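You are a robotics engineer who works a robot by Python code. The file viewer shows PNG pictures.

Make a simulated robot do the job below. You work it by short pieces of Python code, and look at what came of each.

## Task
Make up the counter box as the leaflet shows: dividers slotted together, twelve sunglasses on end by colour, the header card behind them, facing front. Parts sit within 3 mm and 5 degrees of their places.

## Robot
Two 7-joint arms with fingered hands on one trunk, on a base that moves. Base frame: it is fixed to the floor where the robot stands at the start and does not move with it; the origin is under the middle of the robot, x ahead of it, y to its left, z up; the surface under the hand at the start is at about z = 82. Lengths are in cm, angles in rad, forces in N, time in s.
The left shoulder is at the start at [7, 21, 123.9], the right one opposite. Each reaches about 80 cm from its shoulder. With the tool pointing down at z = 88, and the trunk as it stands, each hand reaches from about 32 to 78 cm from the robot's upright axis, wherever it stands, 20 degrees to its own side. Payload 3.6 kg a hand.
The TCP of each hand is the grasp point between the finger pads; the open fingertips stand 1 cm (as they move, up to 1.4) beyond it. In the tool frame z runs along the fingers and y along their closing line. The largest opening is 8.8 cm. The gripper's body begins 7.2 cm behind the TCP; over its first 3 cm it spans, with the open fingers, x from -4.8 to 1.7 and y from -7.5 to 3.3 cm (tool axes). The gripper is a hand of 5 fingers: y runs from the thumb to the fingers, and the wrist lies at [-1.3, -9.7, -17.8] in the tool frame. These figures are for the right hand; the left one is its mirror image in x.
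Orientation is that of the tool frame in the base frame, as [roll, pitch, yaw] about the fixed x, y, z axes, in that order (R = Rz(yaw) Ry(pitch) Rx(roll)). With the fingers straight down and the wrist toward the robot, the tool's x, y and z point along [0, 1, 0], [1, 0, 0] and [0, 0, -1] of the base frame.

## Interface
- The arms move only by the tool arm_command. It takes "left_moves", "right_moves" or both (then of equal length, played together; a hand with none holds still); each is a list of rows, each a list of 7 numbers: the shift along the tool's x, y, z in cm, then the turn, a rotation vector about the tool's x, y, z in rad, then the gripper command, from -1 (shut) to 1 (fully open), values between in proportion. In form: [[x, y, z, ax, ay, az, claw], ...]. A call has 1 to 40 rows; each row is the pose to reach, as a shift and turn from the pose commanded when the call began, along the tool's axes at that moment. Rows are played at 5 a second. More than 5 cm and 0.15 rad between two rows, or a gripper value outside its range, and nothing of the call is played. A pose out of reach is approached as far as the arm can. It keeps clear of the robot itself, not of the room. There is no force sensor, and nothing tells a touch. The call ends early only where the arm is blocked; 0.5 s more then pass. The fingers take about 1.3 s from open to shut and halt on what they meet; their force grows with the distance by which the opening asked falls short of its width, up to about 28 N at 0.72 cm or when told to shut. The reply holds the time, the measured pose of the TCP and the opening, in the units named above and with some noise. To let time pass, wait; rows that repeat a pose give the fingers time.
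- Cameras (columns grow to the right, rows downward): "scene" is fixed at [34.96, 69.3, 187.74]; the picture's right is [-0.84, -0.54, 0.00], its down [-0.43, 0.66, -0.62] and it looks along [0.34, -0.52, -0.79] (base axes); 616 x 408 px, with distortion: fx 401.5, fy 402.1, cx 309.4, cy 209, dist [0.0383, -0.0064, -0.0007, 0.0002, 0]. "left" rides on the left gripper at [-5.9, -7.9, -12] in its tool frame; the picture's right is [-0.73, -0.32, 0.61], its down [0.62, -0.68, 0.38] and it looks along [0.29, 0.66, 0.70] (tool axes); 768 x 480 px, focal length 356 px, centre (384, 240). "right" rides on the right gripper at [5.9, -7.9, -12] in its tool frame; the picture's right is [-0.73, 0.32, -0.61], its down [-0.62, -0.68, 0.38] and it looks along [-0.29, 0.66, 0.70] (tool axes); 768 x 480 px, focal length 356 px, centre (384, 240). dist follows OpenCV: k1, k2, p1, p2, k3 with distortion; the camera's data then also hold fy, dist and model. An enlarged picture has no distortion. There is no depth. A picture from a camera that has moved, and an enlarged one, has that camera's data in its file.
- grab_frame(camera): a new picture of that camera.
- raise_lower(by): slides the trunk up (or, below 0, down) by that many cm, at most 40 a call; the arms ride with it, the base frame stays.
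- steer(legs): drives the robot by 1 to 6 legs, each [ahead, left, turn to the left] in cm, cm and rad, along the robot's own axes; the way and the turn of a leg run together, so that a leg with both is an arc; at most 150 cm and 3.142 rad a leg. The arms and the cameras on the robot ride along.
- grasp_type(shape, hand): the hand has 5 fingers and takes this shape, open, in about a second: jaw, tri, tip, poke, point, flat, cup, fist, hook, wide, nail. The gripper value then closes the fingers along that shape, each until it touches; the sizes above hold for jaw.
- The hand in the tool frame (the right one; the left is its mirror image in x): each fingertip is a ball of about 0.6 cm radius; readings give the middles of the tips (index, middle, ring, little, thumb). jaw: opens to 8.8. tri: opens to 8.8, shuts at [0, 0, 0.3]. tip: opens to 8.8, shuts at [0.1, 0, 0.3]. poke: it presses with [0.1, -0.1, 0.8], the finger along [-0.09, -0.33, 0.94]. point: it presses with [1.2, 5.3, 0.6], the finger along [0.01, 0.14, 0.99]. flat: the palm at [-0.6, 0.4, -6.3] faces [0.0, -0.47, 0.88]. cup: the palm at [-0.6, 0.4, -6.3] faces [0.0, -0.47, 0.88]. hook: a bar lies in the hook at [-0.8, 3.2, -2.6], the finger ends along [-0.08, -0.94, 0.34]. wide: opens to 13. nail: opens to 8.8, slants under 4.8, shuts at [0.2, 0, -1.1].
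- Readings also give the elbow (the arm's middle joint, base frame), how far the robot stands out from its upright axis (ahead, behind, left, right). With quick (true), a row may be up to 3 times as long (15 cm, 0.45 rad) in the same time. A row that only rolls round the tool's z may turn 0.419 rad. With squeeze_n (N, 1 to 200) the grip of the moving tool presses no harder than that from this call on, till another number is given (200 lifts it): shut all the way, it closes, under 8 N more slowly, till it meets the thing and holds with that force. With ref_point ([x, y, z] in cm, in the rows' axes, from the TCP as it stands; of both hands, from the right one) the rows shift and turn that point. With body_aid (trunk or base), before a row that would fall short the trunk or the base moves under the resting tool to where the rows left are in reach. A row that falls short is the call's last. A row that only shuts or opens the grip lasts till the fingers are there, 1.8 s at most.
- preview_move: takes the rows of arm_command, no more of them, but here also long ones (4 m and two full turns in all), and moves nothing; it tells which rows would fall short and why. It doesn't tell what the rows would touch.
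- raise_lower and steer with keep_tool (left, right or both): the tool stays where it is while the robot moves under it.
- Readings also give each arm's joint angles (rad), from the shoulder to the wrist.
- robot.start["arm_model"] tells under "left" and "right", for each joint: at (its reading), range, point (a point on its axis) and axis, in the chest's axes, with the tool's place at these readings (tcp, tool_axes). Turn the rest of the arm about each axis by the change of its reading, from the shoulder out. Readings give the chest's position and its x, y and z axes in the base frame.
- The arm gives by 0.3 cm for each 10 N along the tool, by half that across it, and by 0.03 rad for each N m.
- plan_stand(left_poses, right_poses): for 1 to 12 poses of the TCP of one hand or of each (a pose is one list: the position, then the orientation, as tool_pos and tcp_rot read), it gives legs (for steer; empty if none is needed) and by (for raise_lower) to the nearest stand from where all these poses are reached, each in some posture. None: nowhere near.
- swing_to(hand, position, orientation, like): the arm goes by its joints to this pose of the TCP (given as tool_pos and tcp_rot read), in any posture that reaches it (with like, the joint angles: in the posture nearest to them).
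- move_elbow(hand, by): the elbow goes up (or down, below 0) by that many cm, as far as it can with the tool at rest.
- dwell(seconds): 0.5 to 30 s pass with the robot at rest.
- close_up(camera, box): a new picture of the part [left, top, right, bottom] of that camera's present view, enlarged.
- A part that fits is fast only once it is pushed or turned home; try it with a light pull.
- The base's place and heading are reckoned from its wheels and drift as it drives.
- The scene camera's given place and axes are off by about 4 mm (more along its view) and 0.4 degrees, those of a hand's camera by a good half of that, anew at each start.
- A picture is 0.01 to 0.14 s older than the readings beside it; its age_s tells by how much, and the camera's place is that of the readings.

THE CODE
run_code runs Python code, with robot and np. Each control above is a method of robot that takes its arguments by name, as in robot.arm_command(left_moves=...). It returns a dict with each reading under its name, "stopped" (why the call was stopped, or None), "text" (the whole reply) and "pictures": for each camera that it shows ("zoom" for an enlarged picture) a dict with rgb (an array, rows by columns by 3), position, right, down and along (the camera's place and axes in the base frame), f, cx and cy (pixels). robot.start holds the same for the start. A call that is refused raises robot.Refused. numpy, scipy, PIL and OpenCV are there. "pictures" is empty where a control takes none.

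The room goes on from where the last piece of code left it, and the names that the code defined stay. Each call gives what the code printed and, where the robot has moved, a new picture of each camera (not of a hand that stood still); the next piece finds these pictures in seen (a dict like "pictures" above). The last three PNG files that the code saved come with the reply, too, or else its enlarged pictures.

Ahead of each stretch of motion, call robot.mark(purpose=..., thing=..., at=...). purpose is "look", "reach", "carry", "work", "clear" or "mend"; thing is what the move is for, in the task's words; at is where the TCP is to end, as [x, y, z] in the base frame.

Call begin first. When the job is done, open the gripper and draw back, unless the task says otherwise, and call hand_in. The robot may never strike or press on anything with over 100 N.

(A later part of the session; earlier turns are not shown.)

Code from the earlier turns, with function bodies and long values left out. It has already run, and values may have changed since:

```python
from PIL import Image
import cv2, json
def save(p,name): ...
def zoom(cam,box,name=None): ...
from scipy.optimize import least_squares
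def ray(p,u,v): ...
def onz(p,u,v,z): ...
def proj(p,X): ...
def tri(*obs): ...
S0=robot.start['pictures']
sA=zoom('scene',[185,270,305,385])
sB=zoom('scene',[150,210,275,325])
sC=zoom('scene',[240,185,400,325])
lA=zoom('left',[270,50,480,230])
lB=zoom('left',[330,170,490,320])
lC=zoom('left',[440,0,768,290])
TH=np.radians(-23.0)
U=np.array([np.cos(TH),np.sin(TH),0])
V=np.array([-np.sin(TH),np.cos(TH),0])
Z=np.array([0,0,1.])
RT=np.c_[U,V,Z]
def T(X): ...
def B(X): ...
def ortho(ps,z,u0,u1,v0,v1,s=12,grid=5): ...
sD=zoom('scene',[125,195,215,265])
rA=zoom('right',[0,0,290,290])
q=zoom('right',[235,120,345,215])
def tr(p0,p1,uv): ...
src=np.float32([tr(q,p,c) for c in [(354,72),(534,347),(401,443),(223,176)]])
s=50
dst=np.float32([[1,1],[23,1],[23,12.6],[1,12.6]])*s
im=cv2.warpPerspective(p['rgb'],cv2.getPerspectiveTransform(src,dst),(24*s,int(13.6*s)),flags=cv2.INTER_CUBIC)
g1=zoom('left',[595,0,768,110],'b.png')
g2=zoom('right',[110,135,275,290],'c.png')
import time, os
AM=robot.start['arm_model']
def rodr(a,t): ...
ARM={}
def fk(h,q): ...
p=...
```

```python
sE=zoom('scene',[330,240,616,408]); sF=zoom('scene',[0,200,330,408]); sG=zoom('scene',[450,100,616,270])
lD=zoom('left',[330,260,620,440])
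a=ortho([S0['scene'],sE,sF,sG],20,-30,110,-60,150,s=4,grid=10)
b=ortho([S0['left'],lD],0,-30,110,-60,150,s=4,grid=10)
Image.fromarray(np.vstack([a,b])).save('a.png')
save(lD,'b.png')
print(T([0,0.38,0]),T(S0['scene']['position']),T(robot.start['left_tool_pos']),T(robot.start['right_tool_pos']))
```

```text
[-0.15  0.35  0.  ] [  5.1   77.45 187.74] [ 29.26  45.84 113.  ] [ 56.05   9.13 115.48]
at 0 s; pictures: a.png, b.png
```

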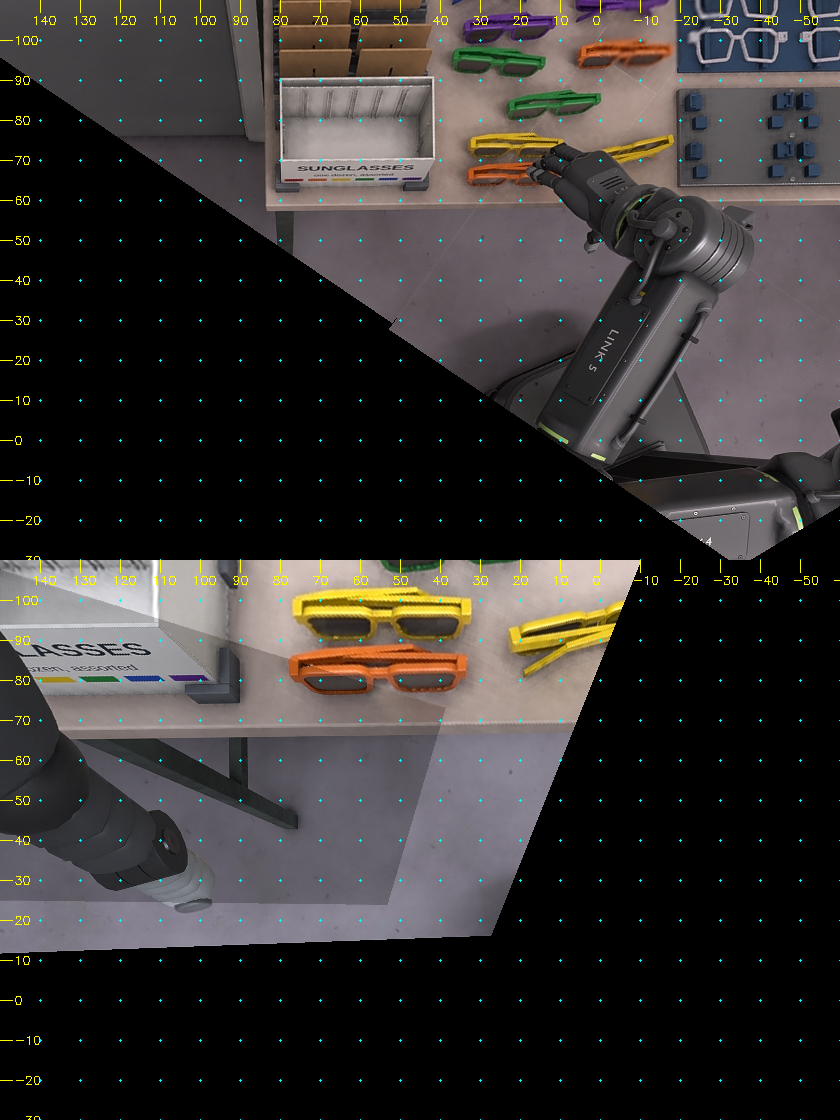

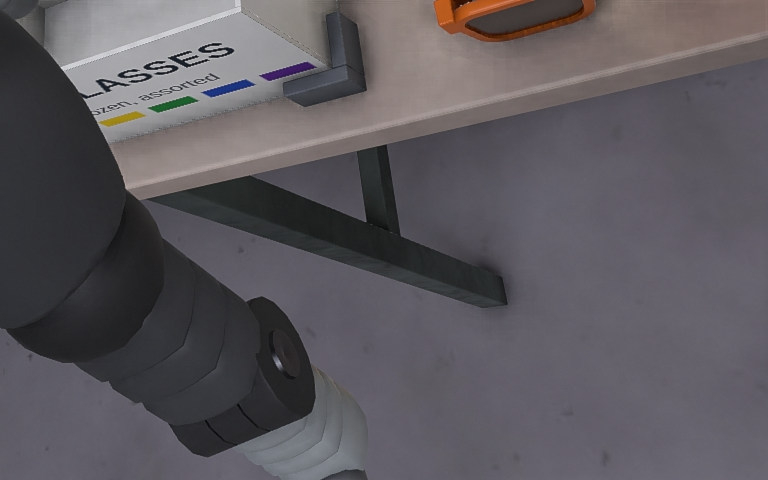

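```python
lib=r'''
import numpy as np, cv2
from scipy.spatial.transform import Rotation as Rot, Slerp
def Rz(a): return Rot.from_euler('z',a,degrees=True).as_matrix()
def Rx(a): return Rot.from_euler('x',a,degrees=True).as_matrix()
def Ry(a): return Rot.from_euler('y',a,degrees=True).as_matrix()
RD=np.array([[0,1,0],[1,0,0],[0,0,-1.]])   # tool down, y ahead
def yz(y,z):
    z=np.array(z,float);z/=np.linalg.norm(z);y=np.array(y,float);y=y-z*(y@z);y/=np.linalg.norm(y);return np.c_[np.cross(y,z),y,z]
def rv(R): return Rot.from_matrix(R).as_rotvec()
def jac(h,q):
    p,R,P,A=fk(h,q); return p,R,np.vstack([np.cross(A,p-P).T,A.T*20]),P
def ik(h,p,R,q0,it=60,opt=True):
    m=ARM[h];q=np.array(q0,float);lo,hi=m['rng'].T;mid=(lo+hi)/2;half=(hi-lo)/2
    for k in range(it):
        pc,Rc,J,P=jac(h,q);e=np.r_[p-pc,20*rv(R@Rc.T)]
        n=np.linalg.norm(e)
        if n>8:e*=8/n
        Ji=J.T@np.linalg.inv(J@J.T+1.0*np.eye(6));dq=Ji@e
        if opt and k<it-8:
            x=(q-mid)/half;g=-(x**5)/half*0.6-0.02*x
            dq+=(np.eye(7)-np.linalg.pinv(J)@J)@np.clip(g,-.2,.2)
        elif n<0.01: break
        q=np.clip(q+dq,lo,hi)
    pc,Rc,P,A=fk(h,q)
    return q,np.linalg.norm(np.r_[p-pc,20*rv(R@Rc.T)]),float(np.min(np.minimum(q-lo,hi-q))),P
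def tochest(st,p,R):
    Rs=Rz(st[2]);return Rs.T@(np.array(p,float)-np.array([st[0],st[1],st[3]])),Rs.T@R
def test(h,st,p,R,q0=None,name='',pr=True):
    pc,Rc=tochest(st,p,R);q,e,m,P=ik(h,pc,Rc,ARM[h]['at'] if q0 is None else q0)
    el=Rz(st[2])@P[3]+np.array([st[0],st[1],st[3]])
    if pr: print(name,h,'err %.2f marg %.2f'%(e,m),q,'elbow',el.round(0))
    return q,e,m
'''
exec(lib)
for st in [(12,52,0,132),(10,55,0,134)]:
    print(st)
    test('left',st,[69,66,90],Ry(-20)@RD,name='long pick')
    test('left',st,[66,66,103],Ry(-20)@RD,name='long lift')
    test('left',st,[48,66,102],RD,name='long over')
    test('left',st,[48,66,89.5],RD,name='long in')
    test('left',st,[58.5,62,90],RD,name='cross pick')
    for v in (60.5,75): test('left',st,[48,v,102],Rz(-90)@RD,name='cross over')
    for u,v in ((45,58.7),(50.5,76.8)):
        test('left',st,[u,v,108],Rz(-90)@RD,name='glass over');test('left',st,[u,v,95.5],Rz(-90)@RD,name='glass in')
    test('left',st,[53.5,68,112],RD,name='card over')
    test('left',st,[71.7,68,110],RD,name='card lift')
    for u,v in ((43,42),(46,25),(70,25),(73,45)): test('right',st,[u,v,85.3],RD,name='gl pick')
    test('left',st,[83,77,85.5],Rz(-90)@RD,name='behind')
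    test('left',st,[83,71,85.5],Rz(-90)@RD,name='behind')
```

```text
(12, 52, 0, 132)
long pick left err 0.00 marg 0.54 [ 0.38  0.48 -0.82  1.61 -0.21 -0.87  1.05] elbow [ 31.  85. 107.]
long lift left err 0.00 marg 0.16 [ 0.68  0.74 -1.05  2.04  0.06 -1.25  1.18] elbow [ 35.  92. 114.]
long over left err 2.19 marg 0.00 [ 1.28  0.94 -1.85  2.51  0.4  -1.41  1.72] elbow [ 38.  96. 126.]
long in left err 0.00 marg 0.09 [ 0.16  0.78 -1.    2.21 -0.05 -1.32  1.19] elbow [ 24.  93. 109.]
cross pick left err 0.00 marg 0.15 [ 0.74  0.65 -1.39  1.89  0.22 -1.26  1.36] elbow [ 37.  89. 113.]
cross over left err 0.00 marg 0.34 [ 1.08  0.96 -1.45  2.17  1.46 -0.9  -0.46] elbow [ 37.  96. 123.]
cross over left err 0.00 marg 0.42 [ 0.8   1.33 -1.14  2.09  1.82 -0.98 -1.04] elbow [ 27. 102. 126.]
glass over left err 0.00 marg 0.17 [ 1.29  0.96 -1.51  2.34  1.48 -0.93 -0.24] elbow [ 38.  96. 127.]
glass in left err 0.00 marg 0.37 [ 0.85  0.89 -1.43  2.15  1.21 -0.85 -0.42] elbow [ 35.  95. 118.]
glass over left err 0.00 marg 0.30 [ 1.08  1.35 -1.24  2.04  1.97 -1.12 -1.05] elbow [ 27. 102. 129.]
glass in left err 0.00 marg 0.46 [ 0.71  1.22 -1.15  1.86  1.82 -0.95 -1.22] elbow [ 28. 101. 123.]
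card over left err 0.00 marg 0.05 [ 1.74  1.01 -1.86  2.46  0.87 -1.37  1.57] elbow [ 37.  97. 135.]
card lift left err 0.00 marg 0.33 [ 1.61  0.73 -1.76  1.71  0.98 -1.09  1.17] elbow [ 43.  91. 133.]
gl pick right err 0.00 marg 0.15 [-0.16  0.54 -0.86  2.14 -0.33 -1.26  1.05] elbow [ 16.  17. 105.]
gl pick right err 0.00 marg 0.41 [ 0.19  1.2  -1.16  2.11 -0.09 -0.87  1.48] elbow [ 22.   3. 119.]
gl pick right err 0.00 marg 0.71 [ 0.73  0.74 -1.18  1.3   0.55 -0.7   0.83] elbow [ 36.  12. 115.]
gl pick right err 0.00 marg 0.52 [ 0.84  0.25 -1.27  1.05  0.34 -0.9   1.05] elbow [ 42.  26. 112.]
behind left err 29.77 marg 0.15 [ 1.25  0.05 -0.82  0.29  1.58 -1.27 -2.25] elbow [ 48.  72. 124.]
behind left err 96.54 marg 0.00 [ 2.97  2.57  1.81  0.03  2.06 -1.41 -3.  ] elbow [ 15.  87. 105.]
(10, 55, 0, 134)
long pick left err 0.00 marg 0.59 [ 0.43  0.36 -0.85  1.43 -0.27 -0.82  1.08] elbow [ 31.  85. 108.]
long lift left err 0.00 marg 0.19 [ 0.6   0.57 -0.96  1.91 -0.02 -1.23  1.08] elbow [ 33.  91. 113.]
long over left err 2.03 marg 0.00 [ 1.31  0.78 -1.91  2.4   0.41 -1.41  1.79] elbow [ 39.  96. 127.]
long in left err 0.00 marg 0.10 [ 0.16  0.62 -0.97  2.07 -0.09 -1.31  1.11] elbow [ 23.  92. 108.]
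cross pick left err 0.00 marg 0.19 [ 0.73  0.52 -1.38  1.72  0.2  -1.23  1.34] elbow [ 36.  89. 114.]
cross over left err 0.00 marg 0.46 [ 1.07  0.82 -1.47  2.05  1.42 -0.89 -0.45] elbow [ 37.  97. 123.]
cross over left err 0.00 marg 0.46 [ 0.88  1.2  -1.24  2.03  1.74 -0.96 -0.97] elbow [ 28. 104. 126.]
glass over left err 0.00 marg 0.28 [ 1.27  0.83 -1.54  2.23  1.42 -0.91 -0.22] elbow [ 39.  97. 127.]
glass in left err 0.00 marg 0.50 [ 0.86  0.76 -1.46  2.01  1.2  -0.84 -0.42] elbow [ 35.  95. 119.]
glass over left err 0.00 marg 0.35 [ 1.13  1.23 -1.33  1.99  1.9  -1.06 -0.99] elbow [ 29. 104. 129.]
glass in left err 0.00 marg 0.48 [ 0.76  1.09 -1.21  1.78  1.75 -0.93 -1.17] elbow [ 29. 102. 123.]
card over left err 0.00 marg 0.09 [ 1.76  0.85 -1.94  2.36  0.83 -1.33  1.67] elbow [ 39.  97. 137.]
card lift left err 0.00 marg 0.34 [ 1.55  0.61 -1.74  1.58  0.95 -1.07  1.18] elbow [ 43.  91. 133.]
gl pick right err 0.01 marg 0.24 [-0.07  0.65 -0.9   2.06 -0.25 -1.17  1.14] elbow [ 17.  17. 108.]
gl pick right err 0.00 marg 0.55 [ 0.21  1.19 -1.15  1.97 -0.06 -0.74  1.46] elbow [ 21.   6. 121.]
gl pick right err 0.00 marg 0.83 [ 0.74  0.67 -1.15  1.07  0.68 -0.58  0.63] elbow [ 35.  17. 116.]
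gl pick right err 0.00 marg 0.62 [ 0.83  0.21 -1.19  0.86  0.37 -0.76  0.91] elbow [ 40.  30. 114.]
behind left err 97.52 marg 0.00 [ 2.97  2.57  1.81  0.03  2.05 -1.41 -3.  ] elbow [ 13.  90. 107.]
behind left err 37.83 marg 0.00 [ 1.31 -0.24 -1.    0.03  1.87 -1.3  -2.49] elbow [ 45.  66. 128.]
at 0 s; pictures: none, as the robot has not moved
```

```python
save(zoom('scene',[530,20,616,110]),'a.png')
save(zoom('scene',[440,70,600,210]),'b.png')
def marg(h,q):
    lo,hi=ARM[h]['rng'].T; lo=lo.copy(); lo[3]=0.45
    return float(np.min(np.minimum(q-lo,hi-q)))
def score(st,poses):
    out=[]
    for h,p,R in poses:
        pc,Rc=tochest(st,p,R);q,e,m,P=ik(h,pc,Rc,ARM[h]['at'],it=40)
        out.append(marg(h,q) if e<0.1 else -min(e,20)*0.05)
    return np.array(out)
poses=[('left',[66,66,103],Ry(-20)@RD),('left',[48,66,102],RD),('left',[48,66,89.5],RD),('left',[58.5,62,100],RD),('left',[45,58.7,108],Rz(-90)@RD),('left',[50.5,76.8,95.5],Rz(-90)@RD),('left',[53.5,68,112],RD),
 ('right',[43,42,85.3],RD),('right',[46,25,85.3],RD),('right',[70,25,85.3],RD),('right',[73,45,85.3],RD)]
t0=time.time();res=[]
for u in (4,9,14):
  for v in (40,46,52):
    for hd in (0,12,23):
      for z in (128,136):
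        s=score((u,v,hd,z),poses);res.append((s.min(),(u,v,hd,z),s))
res.sort(key=lambda r:-r[0]);print(time.time()-t0)
for r in res[:12]:print(round(r[0],2),r[1],r[2])
```

```text
16.463042974472046
0.17 (4, 52, 23, 136) [0.45 0.25 0.37 0.37 0.43 0.24 0.35 0.17 0.6  0.61 0.45]
0.11 (9, 52, 23, 136) [0.47 0.11 0.29 0.3  0.47 0.33 0.32 0.11 0.51 0.87 0.61]
0.07 (14, 46, 12, 136) [0.4  0.07 0.34 0.2  0.29 0.37 0.15 0.08 0.36 0.7  0.47]
0.06 (14, 46, 23, 136) [0.46 0.12 0.35 0.28 0.45 0.32 0.28 0.06 0.29 0.73 0.42]
0.06 (4, 46, 23, 136) [0.56 0.3  0.45 0.41 0.39 0.11 0.37 0.06 0.48 0.68 0.33]
0.05 (9, 46, 12, 136) [0.48 0.15 0.37 0.29 0.45 0.32 0.25 0.05 0.43 0.78 0.38]
0.03 (14, 40, 23, 136) [0.57 0.28 0.49 0.34 0.41 0.23 0.32 0.03 0.19 0.59 0.38]
0.03 (14, 40, 12, 136) [0.53 0.14 0.49 0.3  0.32 0.29 0.19 0.03 0.24 0.58 0.46]
0.03 (14, 40, 0, 136) [0.48 0.03 0.39 0.29 0.17 0.4  0.05 0.05 0.28 0.61 0.06]
0.02 (9, 46, 23, 136) [0.55 0.23 0.39 0.34 0.43 0.25 0.33 0.02 0.38 0.81 0.55]
0.01 (9, 52, 12, 136) [0.37 0.01 0.25 0.24 0.49 0.38 0.22 0.15 0.54 0.73 0.52]
0.01 (4, 52, 12, 128) [0.35 0.18 0.18 0.31 0.42 0.29 0.31 0.01 0.38 0.76 0.53]
at 0 s; pictures: a.png, b.png
```

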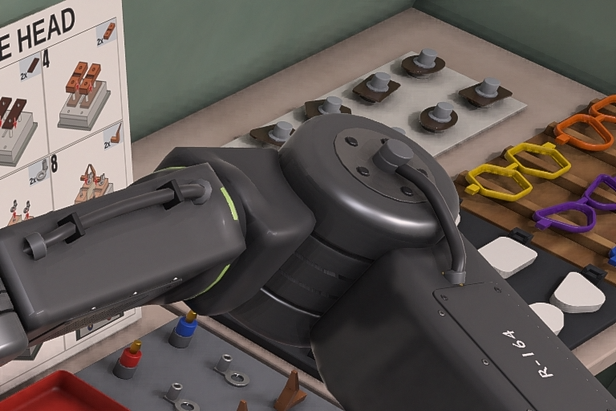

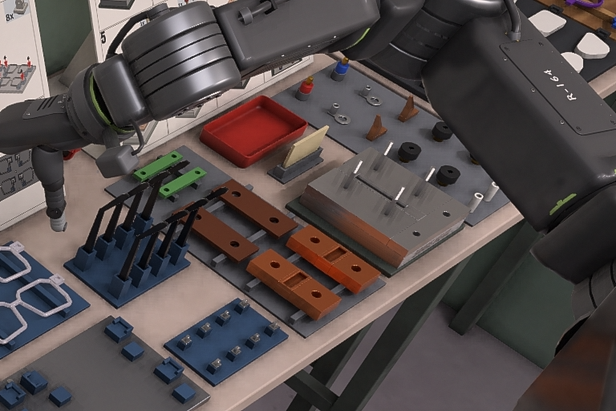

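```python
lib2=r'''
SIZE={'scene':(616,408),'left':(768,480),'right':(768,480)}
def mosaic(cam,box=None,k=3):
    W,H=SIZE[cam]
    if box is None: box=[0,0,W,H]
    box=[max(0,box[0]),max(0,box[1]),min(W,box[2]),min(H,box[3])]
    tw,th=W/k,H/k
    ov=0.94 if cam=='scene' else 0.985
    def cs(a,b,t,M):
        if b-a<=t: return [min(max((a+b)/2,t/2),M-t/2)]
        n=int(np.ceil((b-a-t)/(t*ov)))+1; return np.linspace(a+t/2,b-t/2,n)
    ps=[]
    for y in cs(box[1],box[3],th,H):
        for x in cs(box[0],box[2],tw,W):
            ps.append(robot.close_up(camera=cam,box=[float(x-tw/2),float(y-th/2),float(x+tw/2),float(y+th/2)])['pictures']['zoom'])
    f=ps[0]['f']
    x0=min(-p['cx']/p['f'] for p in ps);y0=min(-p['cy']/p['f'] for p in ps)
    x1=max((p['rgb'].shape[1]-p['cx'])/p['f'] for p in ps);y1=max((p['rgb'].shape[0]-p['cy'])/p['f'] for p in ps)
    w,h=int(round((x1-x0)*f)),int(round((y1-y0)*f));cx,cy=-x0*f,-y0*f
    out=np.zeros((h,w,3),np.uint8)
    for p in ps:
        s=f/p['f'];M=np.array([[s,0,cx-s*p['cx']],[0,s,cy-s*p['cy']]])
        im=cv2.warpAffine(p['rgb'],M,(w,h),flags=cv2.INTER_CUBIC,borderMode=cv2.BORDER_REPLICATE)
        m=cv2.warpAffine(np.ones(p['rgb'].shape[:2],np.uint8),M,(w,h),flags=cv2.INTER_NEAREST)>0
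        out[m]=im[m]
    o={k_:np.mean([p[k_] for p in ps],0) for k_ in('position','right','down','along')}
    o.update(rgb=out,f=f,cx=cx,cy=cy,cam=cam,stand=STAND[0])
    return o
STAND=[0]
'''
exec(lib2)
t0=time.time()
M0={}
M0['left']=mosaic('left',[260,0,768,400],3); print(time.time()-t0)
M0['right']=mosaic('right',[0,0,380,360],3)
M0['scene']=mosaic('scene',[130,170,410,400],5); print(time.time()-t0)
for k in M0: print(M0[k]['rgb'].shape,M0[k]['f'],M0[k]['cx'],M0[k]['cy'])
save(M0['scene'],'a.png')
p=zoom('left',[0,0,256,160]);print({k:(np.array(v).tolist()) for k,v in p.items() if k!='rgb'})
p=zoom('left',[256,160,512,320]);print({k:(np.array(v).tolist()) for k,v in p.items() if k!='rgb'})
```

```text
5.307128190994263
15.388162851333618
(1200, 1524, 3) 1068.3 372.0 720.0
(1080, 1140, 3) 1068.3 1152.0 720.0
(1156, 1406, 3) 2025.9 899.0 197.80361601591645
{'position': [36.88, 24.73, 125.01], 'right': [-0.3227, -0.7278, -0.6052], 'down': [-0.6814, 0.6224, -0.3852], 'along': [0.657, 0.2881, -0.6967], 'f': 1068.3, 'cx': 1152.0, 'cy': 720.0, 'age_s': 0.03}
{'position': [36.88, 24.73, 125.01], 'right': [-0.3227, -0.7278, -0.6052], 'down': [-0.6814, 0.6224, -0.3852], 'along': [0.657, 0.2881, -0.6967], 'f': 1068.3, 'cx': 384.0, 'cy': 240.0, 'age_s': 0.03}
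at 0 s; pictures: a.png
```

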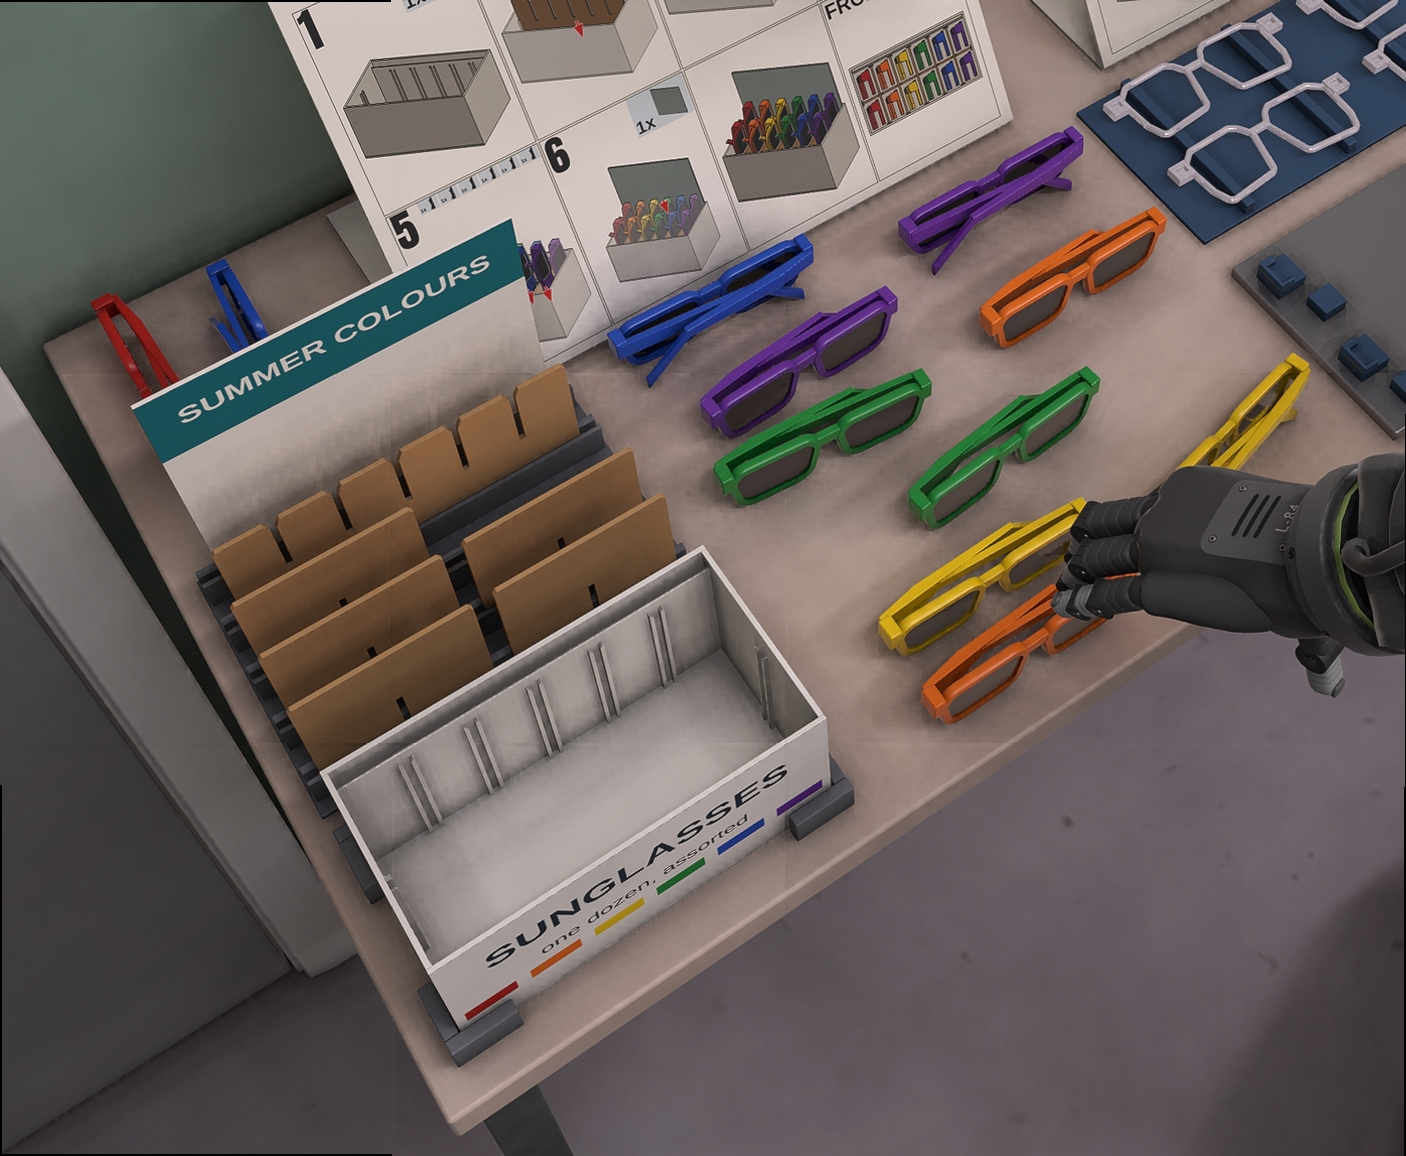

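```python
# glasses frame G: columns (f, l, t); origin at the middle of the top end's face
def GR(f,t):
    f=np.array(f,float);t=np.array(t,float);return np.c_[f,np.cross(t,f),t]
def Rhold(G,typ): return yz(-G[:,0] if typ=='F' else G[:,0],-G[:,2])
def Lhold(G): return yz(G[:,0],G[:,1])
def ang(A,Bm): return np.degrees(np.linalg.norm(rv(A@Bm.T)))
def search(st,typ,pos,n=260):
    G0=GR([-1,0,0] if typ=='F' else [1,0,0],[0,0,1]); G1=GR([0,-1,0],[1,0,0])
    qR0,_,_=test('right',st,[58,38,86],Rhold(G0,typ),pr=False); qL0,_,_=test('left',st,[48,68,108],Lhold(G1),pr=False)
    rng=np.random.default_rng(0);res=[]
    def ev(G):
        qR,eR,_=test('right',st,np.array(pos)+8*G[:,1],Rhold(G,typ),qR0,pr=False); qL,eL,_=test('left',st,pos,Lhold(G),qL0,pr=False)
        m=min(marg('right',qR),marg('left',qL))-0.1*(eR+eL)
        return (ang(G,G0)+ang(G,G1))/57.3+0.3*(np.linalg.norm(qR-qR0)+np.linalg.norm(qL-qL0))+10*max(0,0.3-m),m,G,qR,qL
    sl=Slerp([0,1],Rot.from_matrix([G0,G1]))
    for i in range(n):
        if i<n//2: G=Rot.from_rotvec(rng.normal(size=3)*0.5).as_matrix()@sl(rng.uniform(.1,.9)).as_matrix()
        else: G=Rot.from_rotvec(rng.normal(size=3)*0.15).as_matrix()@min(res,key=lambda r:r[0])[2]
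        res.append(ev(G))
    c,m,G,qR,qL=min(res,key=lambda r:r[0])
    print(st,typ,'cost %.2f m %.2f'%(c,m),'angles',round(ang(G,G0)),round(ang(G,G1)),'f,l,t',G.T.ravel(),'\n',qR0,qR,'\n',qL0,qL)
    return G
for typ in 'FA':
    search((5,52,23,134),typ,[50,52,104])
```

```text
(5, 52, 23, 134) F cost 3.11 m 0.39 angles 70 58 f,l,t [-0.72 -0.69 -0.05  0.43 -0.39 -0.81  0.54 -0.6   0.58] 
 [ 0.39  1.07 -1.14  1.79  0.15 -0.96  1.57] [ 0.91  1.16 -1.63  1.56 -0.14  0.6   2.18] 
 [ 1.4   0.43 -1.6   1.53  1.97 -1.08 -1.03] [ 1.16  0.1  -1.48  1.37  1.85 -1.02 -1.96]
(5, 52, 23, 134) A cost 4.66 m 0.30 angles 78 101 f,l,t [ 0.36 -0.58 -0.73  0.91  0.38  0.15  0.2  -0.72  0.66] 
 [ 0.39  1.07 -1.14  1.79  0.15 -0.96  1.57] [ 1.43  0.98 -1.72  1.88  1.41 -1.1   2.48] 
 [ 1.4   0.43 -1.6   1.53  1.97 -1.08 -1.03] [ 0.17 -0.1  -1.21  1.69 -0.81 -0.99 -1.39]
at 0 s; pictures: none, as the robot has not moved
```

```python
robot.mark(purpose='reach',thing='long divider',at=B([69.07,66.1,90]).tolist())
d=B([5,52,0])-np.array([-0.01,0.38,0])
r=robot.steer(legs=[[float(d[0]),float(d[1]),0.0]]); print(r['text']); STAND[0]=1
r=robot.raise_lower(by=10,keep_tool='both'); print(r['text'])
```

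```text
clock: 3.8
left_tool_pos: [69.15, 76.07, 112.99]
left_tcp_rot: [-3.138, 0.003, 1.575]
left_width: 8.77
left_shape: jaw
left_fingertips: [[-0.46, 4.9, 0.16], [0.87, 5.01, 0.34], [2.27, 4.99, 0.0], [3.61, 4.82, -1.58], [0.02, -5.02, 0.18]]
left_joint angles: [1.101, 1.405, -0.806, 2.265, 1.232, -1.408, 0.822]
left_elbow: [38.51, 96.46, 122.4]
right_tool_pos: [79.8, 31.96, 115.55]
right_tcp_rot: [-3.14, 0.002, 1.575]
right_width: 8.76
right_shape: jaw
right_fingertips: [[0.51, 4.92, 0.15], [-0.91, 5.0, 0.25], [-2.31, 4.9, 0.01], [-3.56, 4.85, -1.59], [0.08, -5.05, 0.14]]
right_joint angles: [1.799, 0.756, -1.552, 1.887, 1.196, -1.414, 1.157]
right_elbow: [55.55, 5.51, 129.61]
trunk travel left (down, up): [-77.5, 16.5]
robot x, y, heading: [24.61, 45.57, 0.005]
stands out: [61.6, 26.7, 58.0, 46.2]
chest position: [24.82, 45.29, 123.89]
chest axes: [[1.0, 0.0052, -0.0022], [-0.0052, 1.0, -0.0003], [0.0022, 0.0003, 1.0]]
clock: 6.0
left_tool_pos: [69.19, 76.12, 112.92]
left_tcp_rot: [-3.138, 0.003, 1.575]
left_width: 8.77
left_shape: jaw
left_fingertips: [[-0.46, 4.9, 0.16], [0.87, 5.01, 0.34], [2.27, 4.99, 0.0], [3.61, 4.82, -1.58], [0.02, -5.02, 0.18]]
left_joint angles: [0.909, 1.447, -0.984, 2.29, 0.963, -1.145, 0.932]
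left_elbow: [37.08, 96.22, 131.36]
right_tool_pos: [79.75, 31.94, 115.44]
right_tcp_rot: [-3.14, 0.002, 1.575]
right_width: 8.76
right_shape: jaw
right_fingertips: [[0.51, 4.92, 0.15], [-0.91, 5.0, 0.25], [-2.31, 4.9, 0.01], [-3.56, 4.85, -1.59], [0.08, -5.05, 0.14]]
right_joint angles: [1.634, 0.773, -1.662, 1.937, 0.981, -1.279, 1.272]
right_elbow: [55.64, 4.97, 134.94]
trunk travel left (down, up): [-87.5, 6.5]
robot x, y, heading: [24.61, 45.57, 0.005]
stands out: [61.6, 26.7, 58.1, 46.7]
chest position: [24.78, 45.31, 133.68]
chest axes: [[1.0, 0.0052, -0.0025], [-0.0052, 1.0, -0.0006], [0.0025, 0.0006, 1.0]]
at 6 s; pictures: scene, right, left
```

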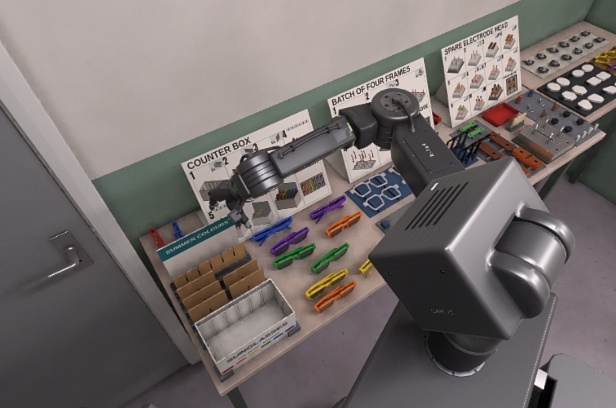

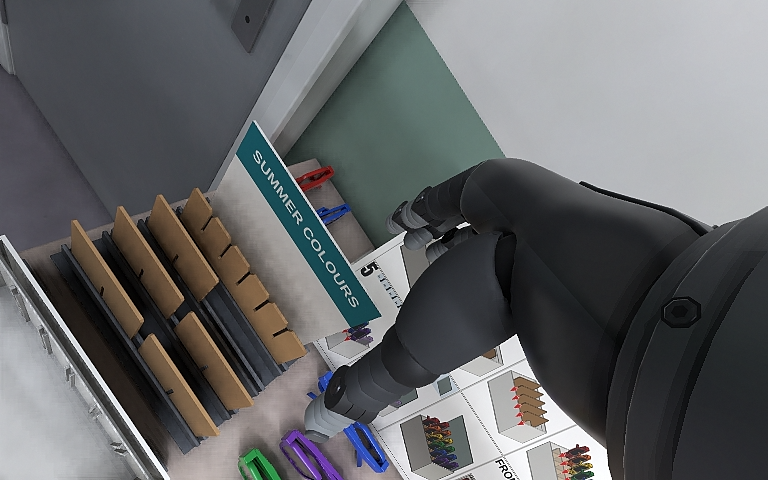

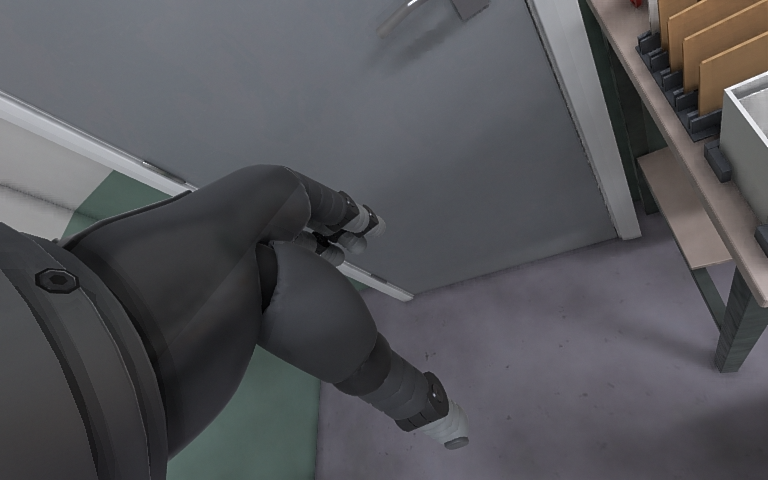

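```python
M1={}
M1['right']=mosaic('right',[0,100,400,480],3)
M1['left']=mosaic('left',[580,0,768,310],3)
save(M1['right'],'a.png'); save(M1['left'],'b.png'); save(zoom('left',[590,0,718,80]),'c.png')
```

```text
at 6 s; pictures: a.png, b.png, c.png
```

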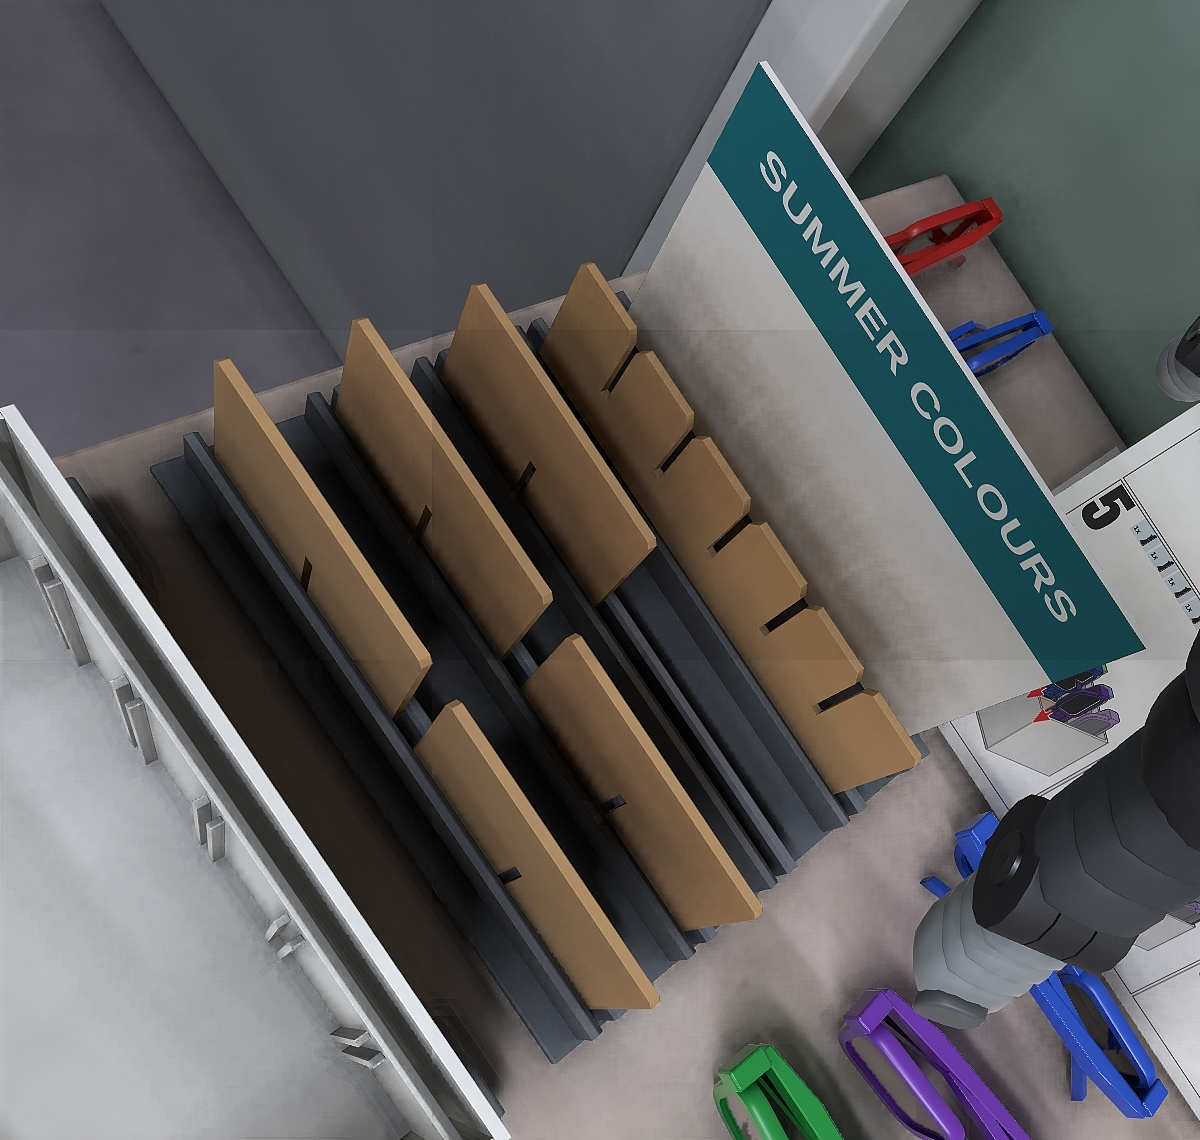

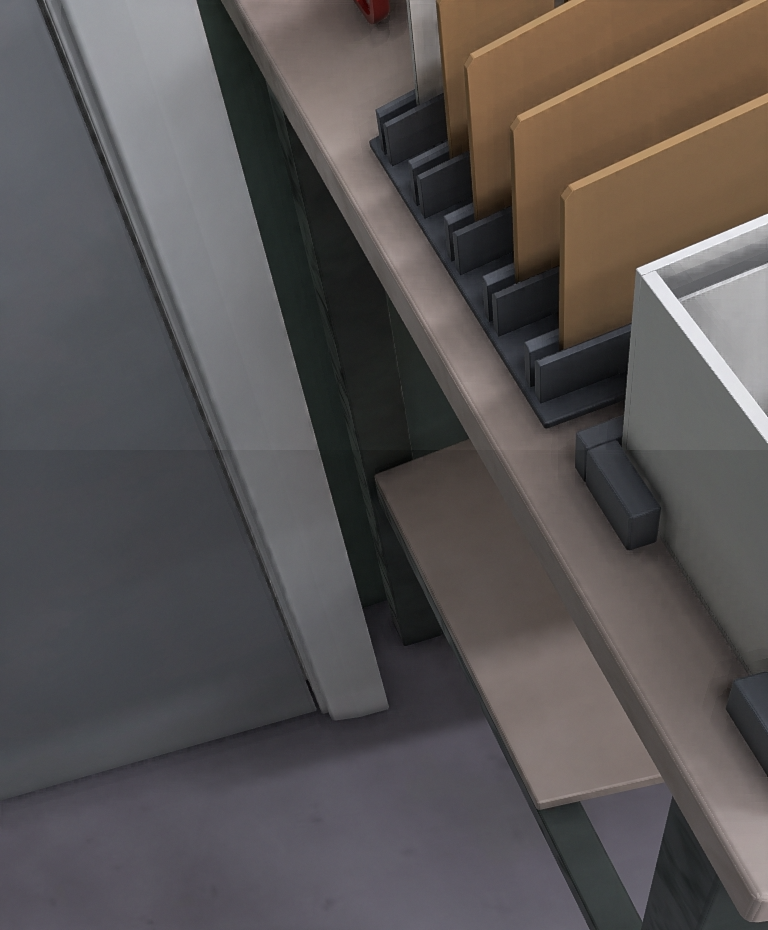

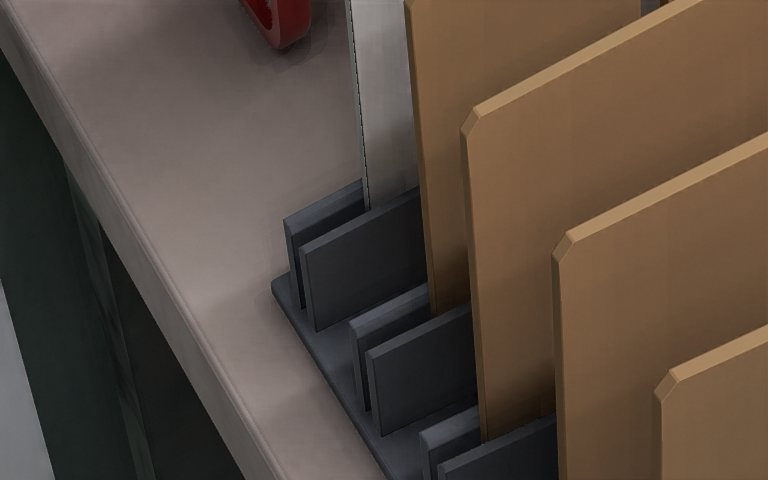

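```python
lib3=r'''
C0=np.array([48.3,67.7,0])
PAR={}   # name -> value array
PRI={}   # name -> (mean, sigma)
def addp(n,v,s):
    PAR[n]=np.atleast_1d(np.array(v,float));PRI[n]=(PAR[n].copy(),np.ones(len(PAR[n]))*np.array(s,float))
def expm(r):
    t=np.linalg.norm(r)
    return np.eye(3) if t<1e-12 else rodr(r/t,t)
def rz(a): c,s=np.cos(a),np.sin(a); return np.array([[c,-s,0],[s,c,0],[0,0,1]])
def o2t(p,R,k=None,P=None):
    P=P or PAR; s=P['st%d'%(STAND[0] if k is None else k)];Rs=rz(s[2])
    return Rs@(T(p)-C0)+C0+np.array([s[0],s[1],0]),Rs@RT.T@R
def t2o(p,R,k=None):
    s=PAR['st%d'%(STAND[0] if k is None else k)];Rs=rz(s[2])
    return B(Rs.T@(np.array(p,float)-C0-np.array([s[0],s[1],0]))+C0),RT@Rs.T@R
PID=[0]
def tag(p,cam=None,stand=None,pid=None):
    if cam: p['cam']=cam
    if stand is not None: p['stand']=stand
    if 'stand' not in p: p['stand']=STAND[0]
    u_,s_,v_=np.linalg.svd(np.c_[p['right'],p['down'],p['along']]);p['Rm']=u_@v_
    if pid is None: PID[0]+=1;pid='pic%d'%PID[0];addp(pid,np.zeros(6),[.03]*3+[.0012]*3 if p['cam']!='scene' else 1e-5)
    p['pid']=pid
    return p
def camT(p,P=None):
    P=P or PAR; d=P['he_'+p['cam']]+P[p['pid']];Rm=p['Rm'];C=p['position']+Rm@d[:3];Rm=Rm@expm(d[3:])
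    if p['cam']=='scene': return T(C),RT.T@Rm
    return o2t(C,Rm,p['stand'],P)
def pj(p,X,P=None,cr=None):
    C,Rm=cr or camT(p,P);Y=(np.atleast_2d(np.array(X,float))-C)@Rm
    return np.c_[Y[:,0]/Y[:,2]*p['f']+p['cx']-.5,Y[:,1]/Y[:,2]*p['f']+p['cy']-.5]
def rayT(p,u,v):
    C,Rm=camT(p);d=Rm@np.array([(u+.5-p['cx'])/p['f'],(v+.5-p['cy'])/p['f'],1]);return C,d/np.linalg.norm(d)
def onp(p,u,v,ax,val):
    o,d=rayT(p,u,v);return o+d*(val-o[ax])/d[ax]
def triT(*obs):
    A=np.zeros((3,3));b=np.zeros(3);rs=[]
    for p,u,v in obs:
        o,d=rayT(p,u,v);M=np.eye(3)-np.outer(d,d);A+=M;b+=M@o;rs.append((o,M))
    X=np.linalg.solve(A,b);return X,[round(float(np.linalg.norm(M@(X-o))),2) for o,M in rs]
# observations: ('pt',pic,fn,uv,sig) or ('ln',pic,fn,uv2,sig); fn(P)->3d point or 2 points
def resid(obs,P):
    cache={};out=[]
    for kind,p,fn,uv,sig in obs:
        if p['pid'] not in cache: cache[p['pid']]=camT(p,P)
        q=pj(p,fn(P),cr=cache[p['pid']])
        if kind=='pt': out.append((q[0]-uv)/sig)
        else:
            d=q[1]-q[0];n=np.array([-d[1],d[0]])/np.hypot(*d);out.append((uv-q[0])@n/sig)
    return out
def solve(obs,free,pr=False,loss='soft_l1',nfev=25):
    free=[n for n in dict.fromkeys(free)];sz=np.cumsum([0]+[len(PAR[n]) for n in free])
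    m=np.concatenate([PRI[n][0] for n in free]);s=np.concatenate([PRI[n][1] for n in free])
    def un(x):
        P=dict(PAR);v=m+s*x
        for i,n in enumerate(free):P[n]=v[sz[i]:sz[i+1]]
        return P
    def f(x):
        r=np.concatenate(resid(obs,un(x)))
        if loss: r=np.sign(r)*np.sqrt(2*2.0*np.log1p(r*r/(2*2.0)))
        return np.r_[r,x]
    x0=(np.concatenate([PAR[n] for n in free])-m)/s
    r=least_squares(f,x0,method='lm',max_nfev=nfev*len(x0),xtol=1e-6,ftol=1e-6)
    P=un(r.x)
    for n in free:PAR[n]=P[n]
    sd=np.sqrt(np.diag(np.linalg.inv(r.jac.T@r.jac)))*s
    SD.update({n:sd[sz[i]:sz[i+1]] for i,n in enumerate(free)})
    rr=np.concatenate(resid(obs,PAR))
    if pr:
        print('rms',np.sqrt(np.mean(rr**2)).round(2),'n',len(rr))
        for n in free:
            if not n.startswith('pic'): print(n,np.array2string(PAR[n],precision=3),'+-',np.array2string(SD[n],precision=3))
    return rr
SD={}
'''
exec(lib3)
addp('he_left',np.zeros(6),[.2]*3+[.004]*3);addp('he_right',np.zeros(6),[.2]*3+[.004]*3);addp('he_scene',np.zeros(6),[.4,.4,.8]+[.007]*3)
addp('st0',np.zeros(3),1e-4);addp('st1',np.zeros(3),[3,3,.05])
tag(M0['scene']);tag(M0['left']);tag(M0['right']);tag(M1['left']);tag(M1['right'])
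for p in (lA,lB,lC,g1): tag(p,'left',0,M0['left']['pid'])
for p in (rA,g2): tag(p,'right',0,M0['right']['pid'])
clicks={
'cTL':[(M0['scene'],133,406),(M1['right'],760,63),(lA,106,201)],
'cTR':[(M0['scene'],512,220),(M1['right'],1145,649),(lA,357,6)],
'cBL':[(M0['scene'],160,463),(M1['right'],707,160),(lA,173,248)],
'cBR':[(M0['scene'],524,274),(M1['right'],1052,683),(lA,419,74)],
'bBL':[(M0['scene'],320,771),(M1['right'],12,405),(M1['left'],636,268)],
'bBR':[(M0['scene'],702,547),(M1['right'],509,1136),(lB,398,47)],
'bFR':[(M0['scene'],825,716),(lB,418,297)],
'tab':[(M0['scene'],44,344),(M1['right'],946,175)],
'rackBL':[(M0['scene'],196,579),(M1['left'],370,141)],
'rackFL':[(M1['right'],150,467),(M1['left'],545,423)],
'o1':[(M0['scene'],1156,208),(g1,705,38),(g2,404,400)],
'lf':[(M0['scene'],1012,121),(rA,463,381)],
}
OBS0=[]
for n,c in clicks.items():
    addp('P'+n,triT(*c)[0],10)
    for p,u,v in c: OBS0.append(('pt',p,(lambda P,n=n:P['P'+n]),np.array([u,v],float),1.5))
rr=solve(OBS0,['he_left','he_right','he_scene','st1']+['P'+n for n in clicks],pr=True,loss=None)
print(rr.reshape(-1,2).T)
```

```text
rms 0.73 n 62
he_left [ 0.01   0.058  0.018 -0.002 -0.003 -0.006] +- [0.166 0.172 0.157 0.003 0.003 0.003]
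he_right [ 0.042 -0.028  0.01  -0.008  0.002  0.007] +- [0.172 0.166 0.164 0.003 0.003 0.003]
he_scene [ 0.07  -0.071  0.044  0.003 -0.002 -0.01 ] +- [0.328 0.317 0.564 0.003 0.003 0.003]
st1 [-0.124  0.406  0.011] +- [0.184 0.36  0.004]
PcTL [ 71.339  78.617 101.938] +- [0.342 0.421 0.266]
PcTR [ 71.479  57.51  102.157] +- [0.347 0.296 0.275]
PcBL [71.605 78.749 96.334] +- [0.354 0.427 0.305]
PcBR [71.71  57.481 96.779] +- [0.35  0.301 0.308]
PbBL [53.663 78.665 92.24 ] +- [0.272 0.415 0.302]
PbBR [54.054 56.77  92.153] +- [0.247 0.287 0.305]
PbFR [42.341 56.479 92.293] +- [0.219 0.284 0.328]
Ptab [95.184 81.945 80.971] +- [0.751 0.504 0.708]
PrackBL [73.934 80.166 81.456] +- [0.526 0.456 0.607]
PrackFL [56.431 79.734 82.085] +- [0.302 0.433 0.407]
Po1 [61.715 19.529 86.832] +- [0.281 0.205 0.383]
Plf [76.137 20.176 81.679] +- [0.448 0.248 0.539]
[[ 0.24  0.27  0.12  0.22 -0.61  0.03  0.29  0.16  0.13  0.6   0.79 -0.17 -0.47  0.18  0.94  0.03 -0.15  0.09 -0.05  0.01  0.07  0.28 -1.16  0.8   0.28  0.86
   0.43 -1.83 -0.93 -0.15 -0.34]
 [ 1.23 -0.21 -0.93 -0.7  -0.09 -0.31  0.34 -0.26 -0.07  0.87 -0.34  0.46 -0.69 -0.88  0.92 -0.79 -0.08  0.4  -0.14  0.11  0.3  -0.1  -0.19  0.28 -1.05  0.67
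  -0.   -1.28  3.43 -0.28  0.23]]
at 6 s; pictures: none, as the robot has not moved
```

```python
lib4=r'''
from scipy.ndimage import gaussian_filter1d, map_coordinates
# parts: name -> fn(P) -> (R, centre, half). plate axes: x thickness, y width, z height; pose at the middle of the top edge
def plate(pose,dim):
    def fn(P):
        q=P[pose];d=P[dim];R=rz(q[5])@expm(np.array([q[3],q[4],0]));return R,q[:3]-R[:,2]*d[2]/2,d/2
    return fn
def boxpart(k):
    def fn(P):
        u,v,a=P['box'];D,W,H,t,gap,hi,ti=P['boxd'];R=rz(a);z0=P['ztab'][0]
        c,h={'F':([-D/2+t/2,0,(H+z0)/2],[t/2,W/2,(H-z0)/2]),'B':([D/2-t/2,0,(H+z0)/2],[t/2,W/2,(H-z0)/2]),
             'L':([0,W/2-t/2,(H+z0)/2],[D/2,t/2,(H-z0)/2]),'R':([0,-W/2+t/2,(H+z0)/2],[D/2,t/2,(H-z0)/2]),
             'I':([D/2-t-gap-ti/2,0,(H-hi+z0)/2],[ti/2,W/2-t,(H-hi-z0)/2])}[k]
        return R,R@np.array(c)+np.array([u,v,0]),np.array(h)
    return fn
PARTS={}
def edgefn(name,ax,s1,s2):
    f=PARTS[name];o=[i for i in range(3) if i!=ax]
    def fn(P):
        R,c,h=f(P);a=np.zeros((2,3));a[:,o[0]]=s1*h[o[0]];a[:,o[1]]=s2*h[o[1]];a[0,ax]=-h[ax];a[1,ax]=h[ax];return a@R.T+c
    return fn
def occl(C,X,boxes):
    m=np.zeros(len(X),bool)
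    for R,c,h in boxes:
        o=(C-c)@R;d=(X-C)@R;d[np.abs(d)<1e-9]=1e-9;hh=np.maximum(h-0.02,.01)
        t1=(-hh-o)/d;t2=(hh-o)/d;tn=np.minimum(t1,t2).max(1);tf=np.maximum(t1,t2).min(1)
        m|=(tn<tf)&(tn<0.999)&(tf>0)
    return m
def vis_edges(p,names,occ=None,trim=0.5):
    cr=camT(p);C=cr[0];bx=[PARTS[n](PAR) for n in (occ or PARTS)];H,W=p['rgb'].shape[:2];out=[]
    for name in names:
        R,c,h=PARTS[name](PAR);cl=(C-c)@R
        for ax in range(3):
            if h[ax]<1: continue
            o=[i for i in range(3) if i!=ax]
            for s1 in(-1,1):
                for s2 in(-1,1):
                    v1=s1*cl[o[0]]>h[o[0]];v2=s2*cl[o[1]]>h[o[1]]
                    if not(v1 or v2):continue
                    fn=edgefn(name,ax,s1,s2);E=fn(PAR);L=2*h[ax];t=np.linspace(trim/L,1-trim/L,int(L*12))
                    X=E[0]+t[:,None]*(E[1]-E[0]);ok=((X-C)@cr[1][:,2]>2)&~occl(C,X,bx)&(X[:,2]>ZMIN.get(name,0))
                    q=pj(p,X,cr=cr);ok&=(q[:,0]>6)&(q[:,0]<W-7)&(q[:,1]>6)&(q[:,1]<H-7)
                    if ok.sum()>=8: out.append((name,ax,s1,s2,v1,v2,fn,X[ok],q[ok],R,o))
    return out
ZMIN={}
def lab(p):
    if 'lab' not in p: p['lab']=cv2.GaussianBlur(p['rgb'].astype(np.float32),(0,0),0.7)
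    return p['lab']
def findline(p,q,w,pol=0,thr=2.0,minn=8):
    im=lab(p);d=q[-1]-q[0];Ln=np.hypot(*d)
    if Ln<12:return None
    d=d/Ln;n=np.array([-d[1],d[0]]);off=np.arange(-w-2,w+2.01,0.5)
    g=(q[:,None,:]+off[None,:,None]*n).astype(np.float32)
    S=sum(cv2.remap(im,g[...,0]+np.float32(k*d[0]),g[...,1]+np.float32(k*d[1]),cv2.INTER_LINEAR,borderMode=cv2.BORDER_REPLICATE) for k in(-1.2,0,1.2))/3
    D=np.gradient(S,axis=1)*2
    G=np.clip(pol*D.mean(2),0,None) if pol else np.sqrt((D**2).mean(2))
    s=(q-q[0])@d/Ln;Gc=np.sqrt(np.minimum(G,25));best=(-1,0,0);ii=np.arange(len(q))
    cand=np.arange(-w,w+.01,.5 if w<7 else 1)
    for a in cand:
        idx=np.rint((a+(cand[:,None]-a)*s[None]-off[0])*2).astype(int);sc=Gc[ii[None],idx].sum(1)*np.exp(-0.12*((a/w)**2+(cand/w)**2))
        j=sc.argmax()
        if sc[j]>best[0]:best=(sc[j],a,cand[j])
    c=np.rint((best[1]+(best[2]-best[1])*s-off[0])*2).astype(int);pts=[]
    for i in ii:
        a,b=max(1,c[i]-3),min(len(off)-2,c[i]+3);j=a+G[i,a:b+1].argmax()
        if j in(a,b) or G[i,j]<thr:continue
        y0,y1,y2=G[i,j-1:j+2];pts.append((s[i],off[j]+0.5*0.5*(y0-y2)/(y0-2*y1+y2-1e-9)))
    if len(pts)<max(minn,0.3*len(q)):return None
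    pts=np.array(pts);k=np.ones(len(pts),bool)
    for it in range(4):
        co=np.polyfit(pts[k,0],pts[k,1],1);e=pts[:,1]-np.polyval(co,pts[:,0]);k=np.abs(e)<max(0.45,1.0-0.2*it)
        if k.sum()<minn:return None
    if k.sum()<0.3*len(q):return None
    ss=np.percentile(pts[k,0],[10,90])
    return q[0]+ss[:,None]*Ln*d+np.polyval(co,ss)[:,None]*n,int(k.sum())
def edgeobs(p,names,w=4,occ=None,sig=0.6,skip=None):
    obs=[];cr=camT(p)
    for name,ax,s1,s2,v1,v2,fn,X,q,R,o in vis_edges(p,names,occ):
        if skip and skip(name,ax,s1,s2):continue
        if name.startswith('box') and (ax!=2 and s2<0 or (ax==2 and (name in('boxL','boxR','boxI') or (name=='boxF' and s1>0) or (name=='boxB' and s1<0)))):continue
        if not name.startswith('box'):
            # leave out faces seen too narrow to split their two edges
            Rr,c,h=PARTS[name](PAR);m=X[len(X)//2];d=q[-1]-q[0];n=np.array([-d[1],d[0]])/np.hypot(*d)
            wd=abs((pj(p,m-s1*Rr[:,0]*2*h[0],cr=cr)-pj(p,m,cr=cr))[0]@n)
            if v2 and wd<4: continue
        pol=0
        if ax!=2 and s2>0 and v2:
            m=X[len(X)//2];d=q[-1]-q[0];n=np.array([-d[1],d[0]])
            pol=np.sign((pj(p,m-s1*R[:,o[0]]*0.1,cr=cr)-pj(p,m,cr=cr))[0]@n)
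            if not name.startswith('box') and not v1: pol=0
        r=findline(p,q,w,pol)
        if r is not None:
            fn.info=(name,ax,s1,s2);obs.append(('ln',p,fn,r[0],sig*max(1,np.sqrt(30/r[1]))))
    return obs
def overlay(p,names=None,obs=None,box=None,s=1,occ=None,pts=None):
    im=p['rgb'];x0,y0,x1,y1=[int(a) for a in(box or (0,0,im.shape[1],im.shape[0]))];x0=max(x0,0);y0=max(y0,0)
    im=cv2.resize(im[y0:y1,x0:x1],None,fx=s,fy=s,interpolation=cv2.INTER_CUBIC if s>1 else cv2.INTER_AREA)
    f=lambda q:tuple(np.rint(((q-[x0,y0]+.5)*s-.5)*16).astype(int).tolist())
    for e in vis_edges(p,PARTS if names is None else names,occ):
        for q in e[8][::3]: cv2.circle(im,f(q),12,(255,0,0),-1,cv2.LINE_AA,4)
    for o in obs or []:
        if o[1] is p and o[0]=='ln':
            for q in o[3]: cv2.circle(im,f(q),40,(0,255,0),1,cv2.LINE_AA,4)
    if pts is not None:
        for q in pj(p,pts): cv2.drawMarker(im,tuple(int(a/16) for a in f(q)),(0,255,255),cv2.MARKER_CROSS,9,1)
    return im
def show(im,name): Image.fromarray(im).save(name)
def hcat(ims,ax=1):
    m=max(i.shape[1-ax] for i in ims)
    return np.concatenate([np.pad(i,[(0,m-i.shape[0]),(0,4),(0,0)] if ax==1 else [(0,4),(0,m-i.shape[1]),(0,0)]) for i in ims],ax)
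'''
exec(lib4)
addp('box',[48.2,67.6,0.01],[1,1,.03]);addp('boxd',[11.65,22.0,92.2,0.3,0.55,1.0,0.2],[.3,.3,.5,.1,.2,.6,.1]);addp('ztab',[82],.5)
for k in 'FBLRI': PARTS['box'+k]=boxpart(k)
addp('dl',[0.3,21.2,8.5],[.05,.3,.5]);addp('dc',[0.3,10.2,8.5],[.05,.3,.5]);addp('dk',[0.2,21.2,19.5],[.1,.3,.5])
ps=[1,1,1,.01,.04,.03]
addp('long',[69.0,68,91.2,0,0,0],ps);addp('card',[71.5,68.06,102.05,0,0,0],ps)
for n,(u,v) in dict(c1=(58.5,62),c2=(62,62),c3=(58.5,73.7),c4=(62,73.7),c5=(65.5,73.7)).items(): addp(n,[u,v,91.2,0,0,0],ps);PARTS[n]=plate(n,'dc');ZMIN[n]=85.5
PARTS['long']=plate('long','dl');PARTS['card']=plate('card','dk');ZMIN['long']=ZMIN['card']=85.5
for k in 'FBLRI': ZMIN['box'+k]=84
show(overlay(M1['right']),'a.png');show(overlay(M0['scene'],box=(100,200,900,1050)),'b.png');show(overlay(M0['left'],box=(0,130,700,1000)),'c.png')
```

```text
at 6 s; pictures: a.png, b.png, c.png
```

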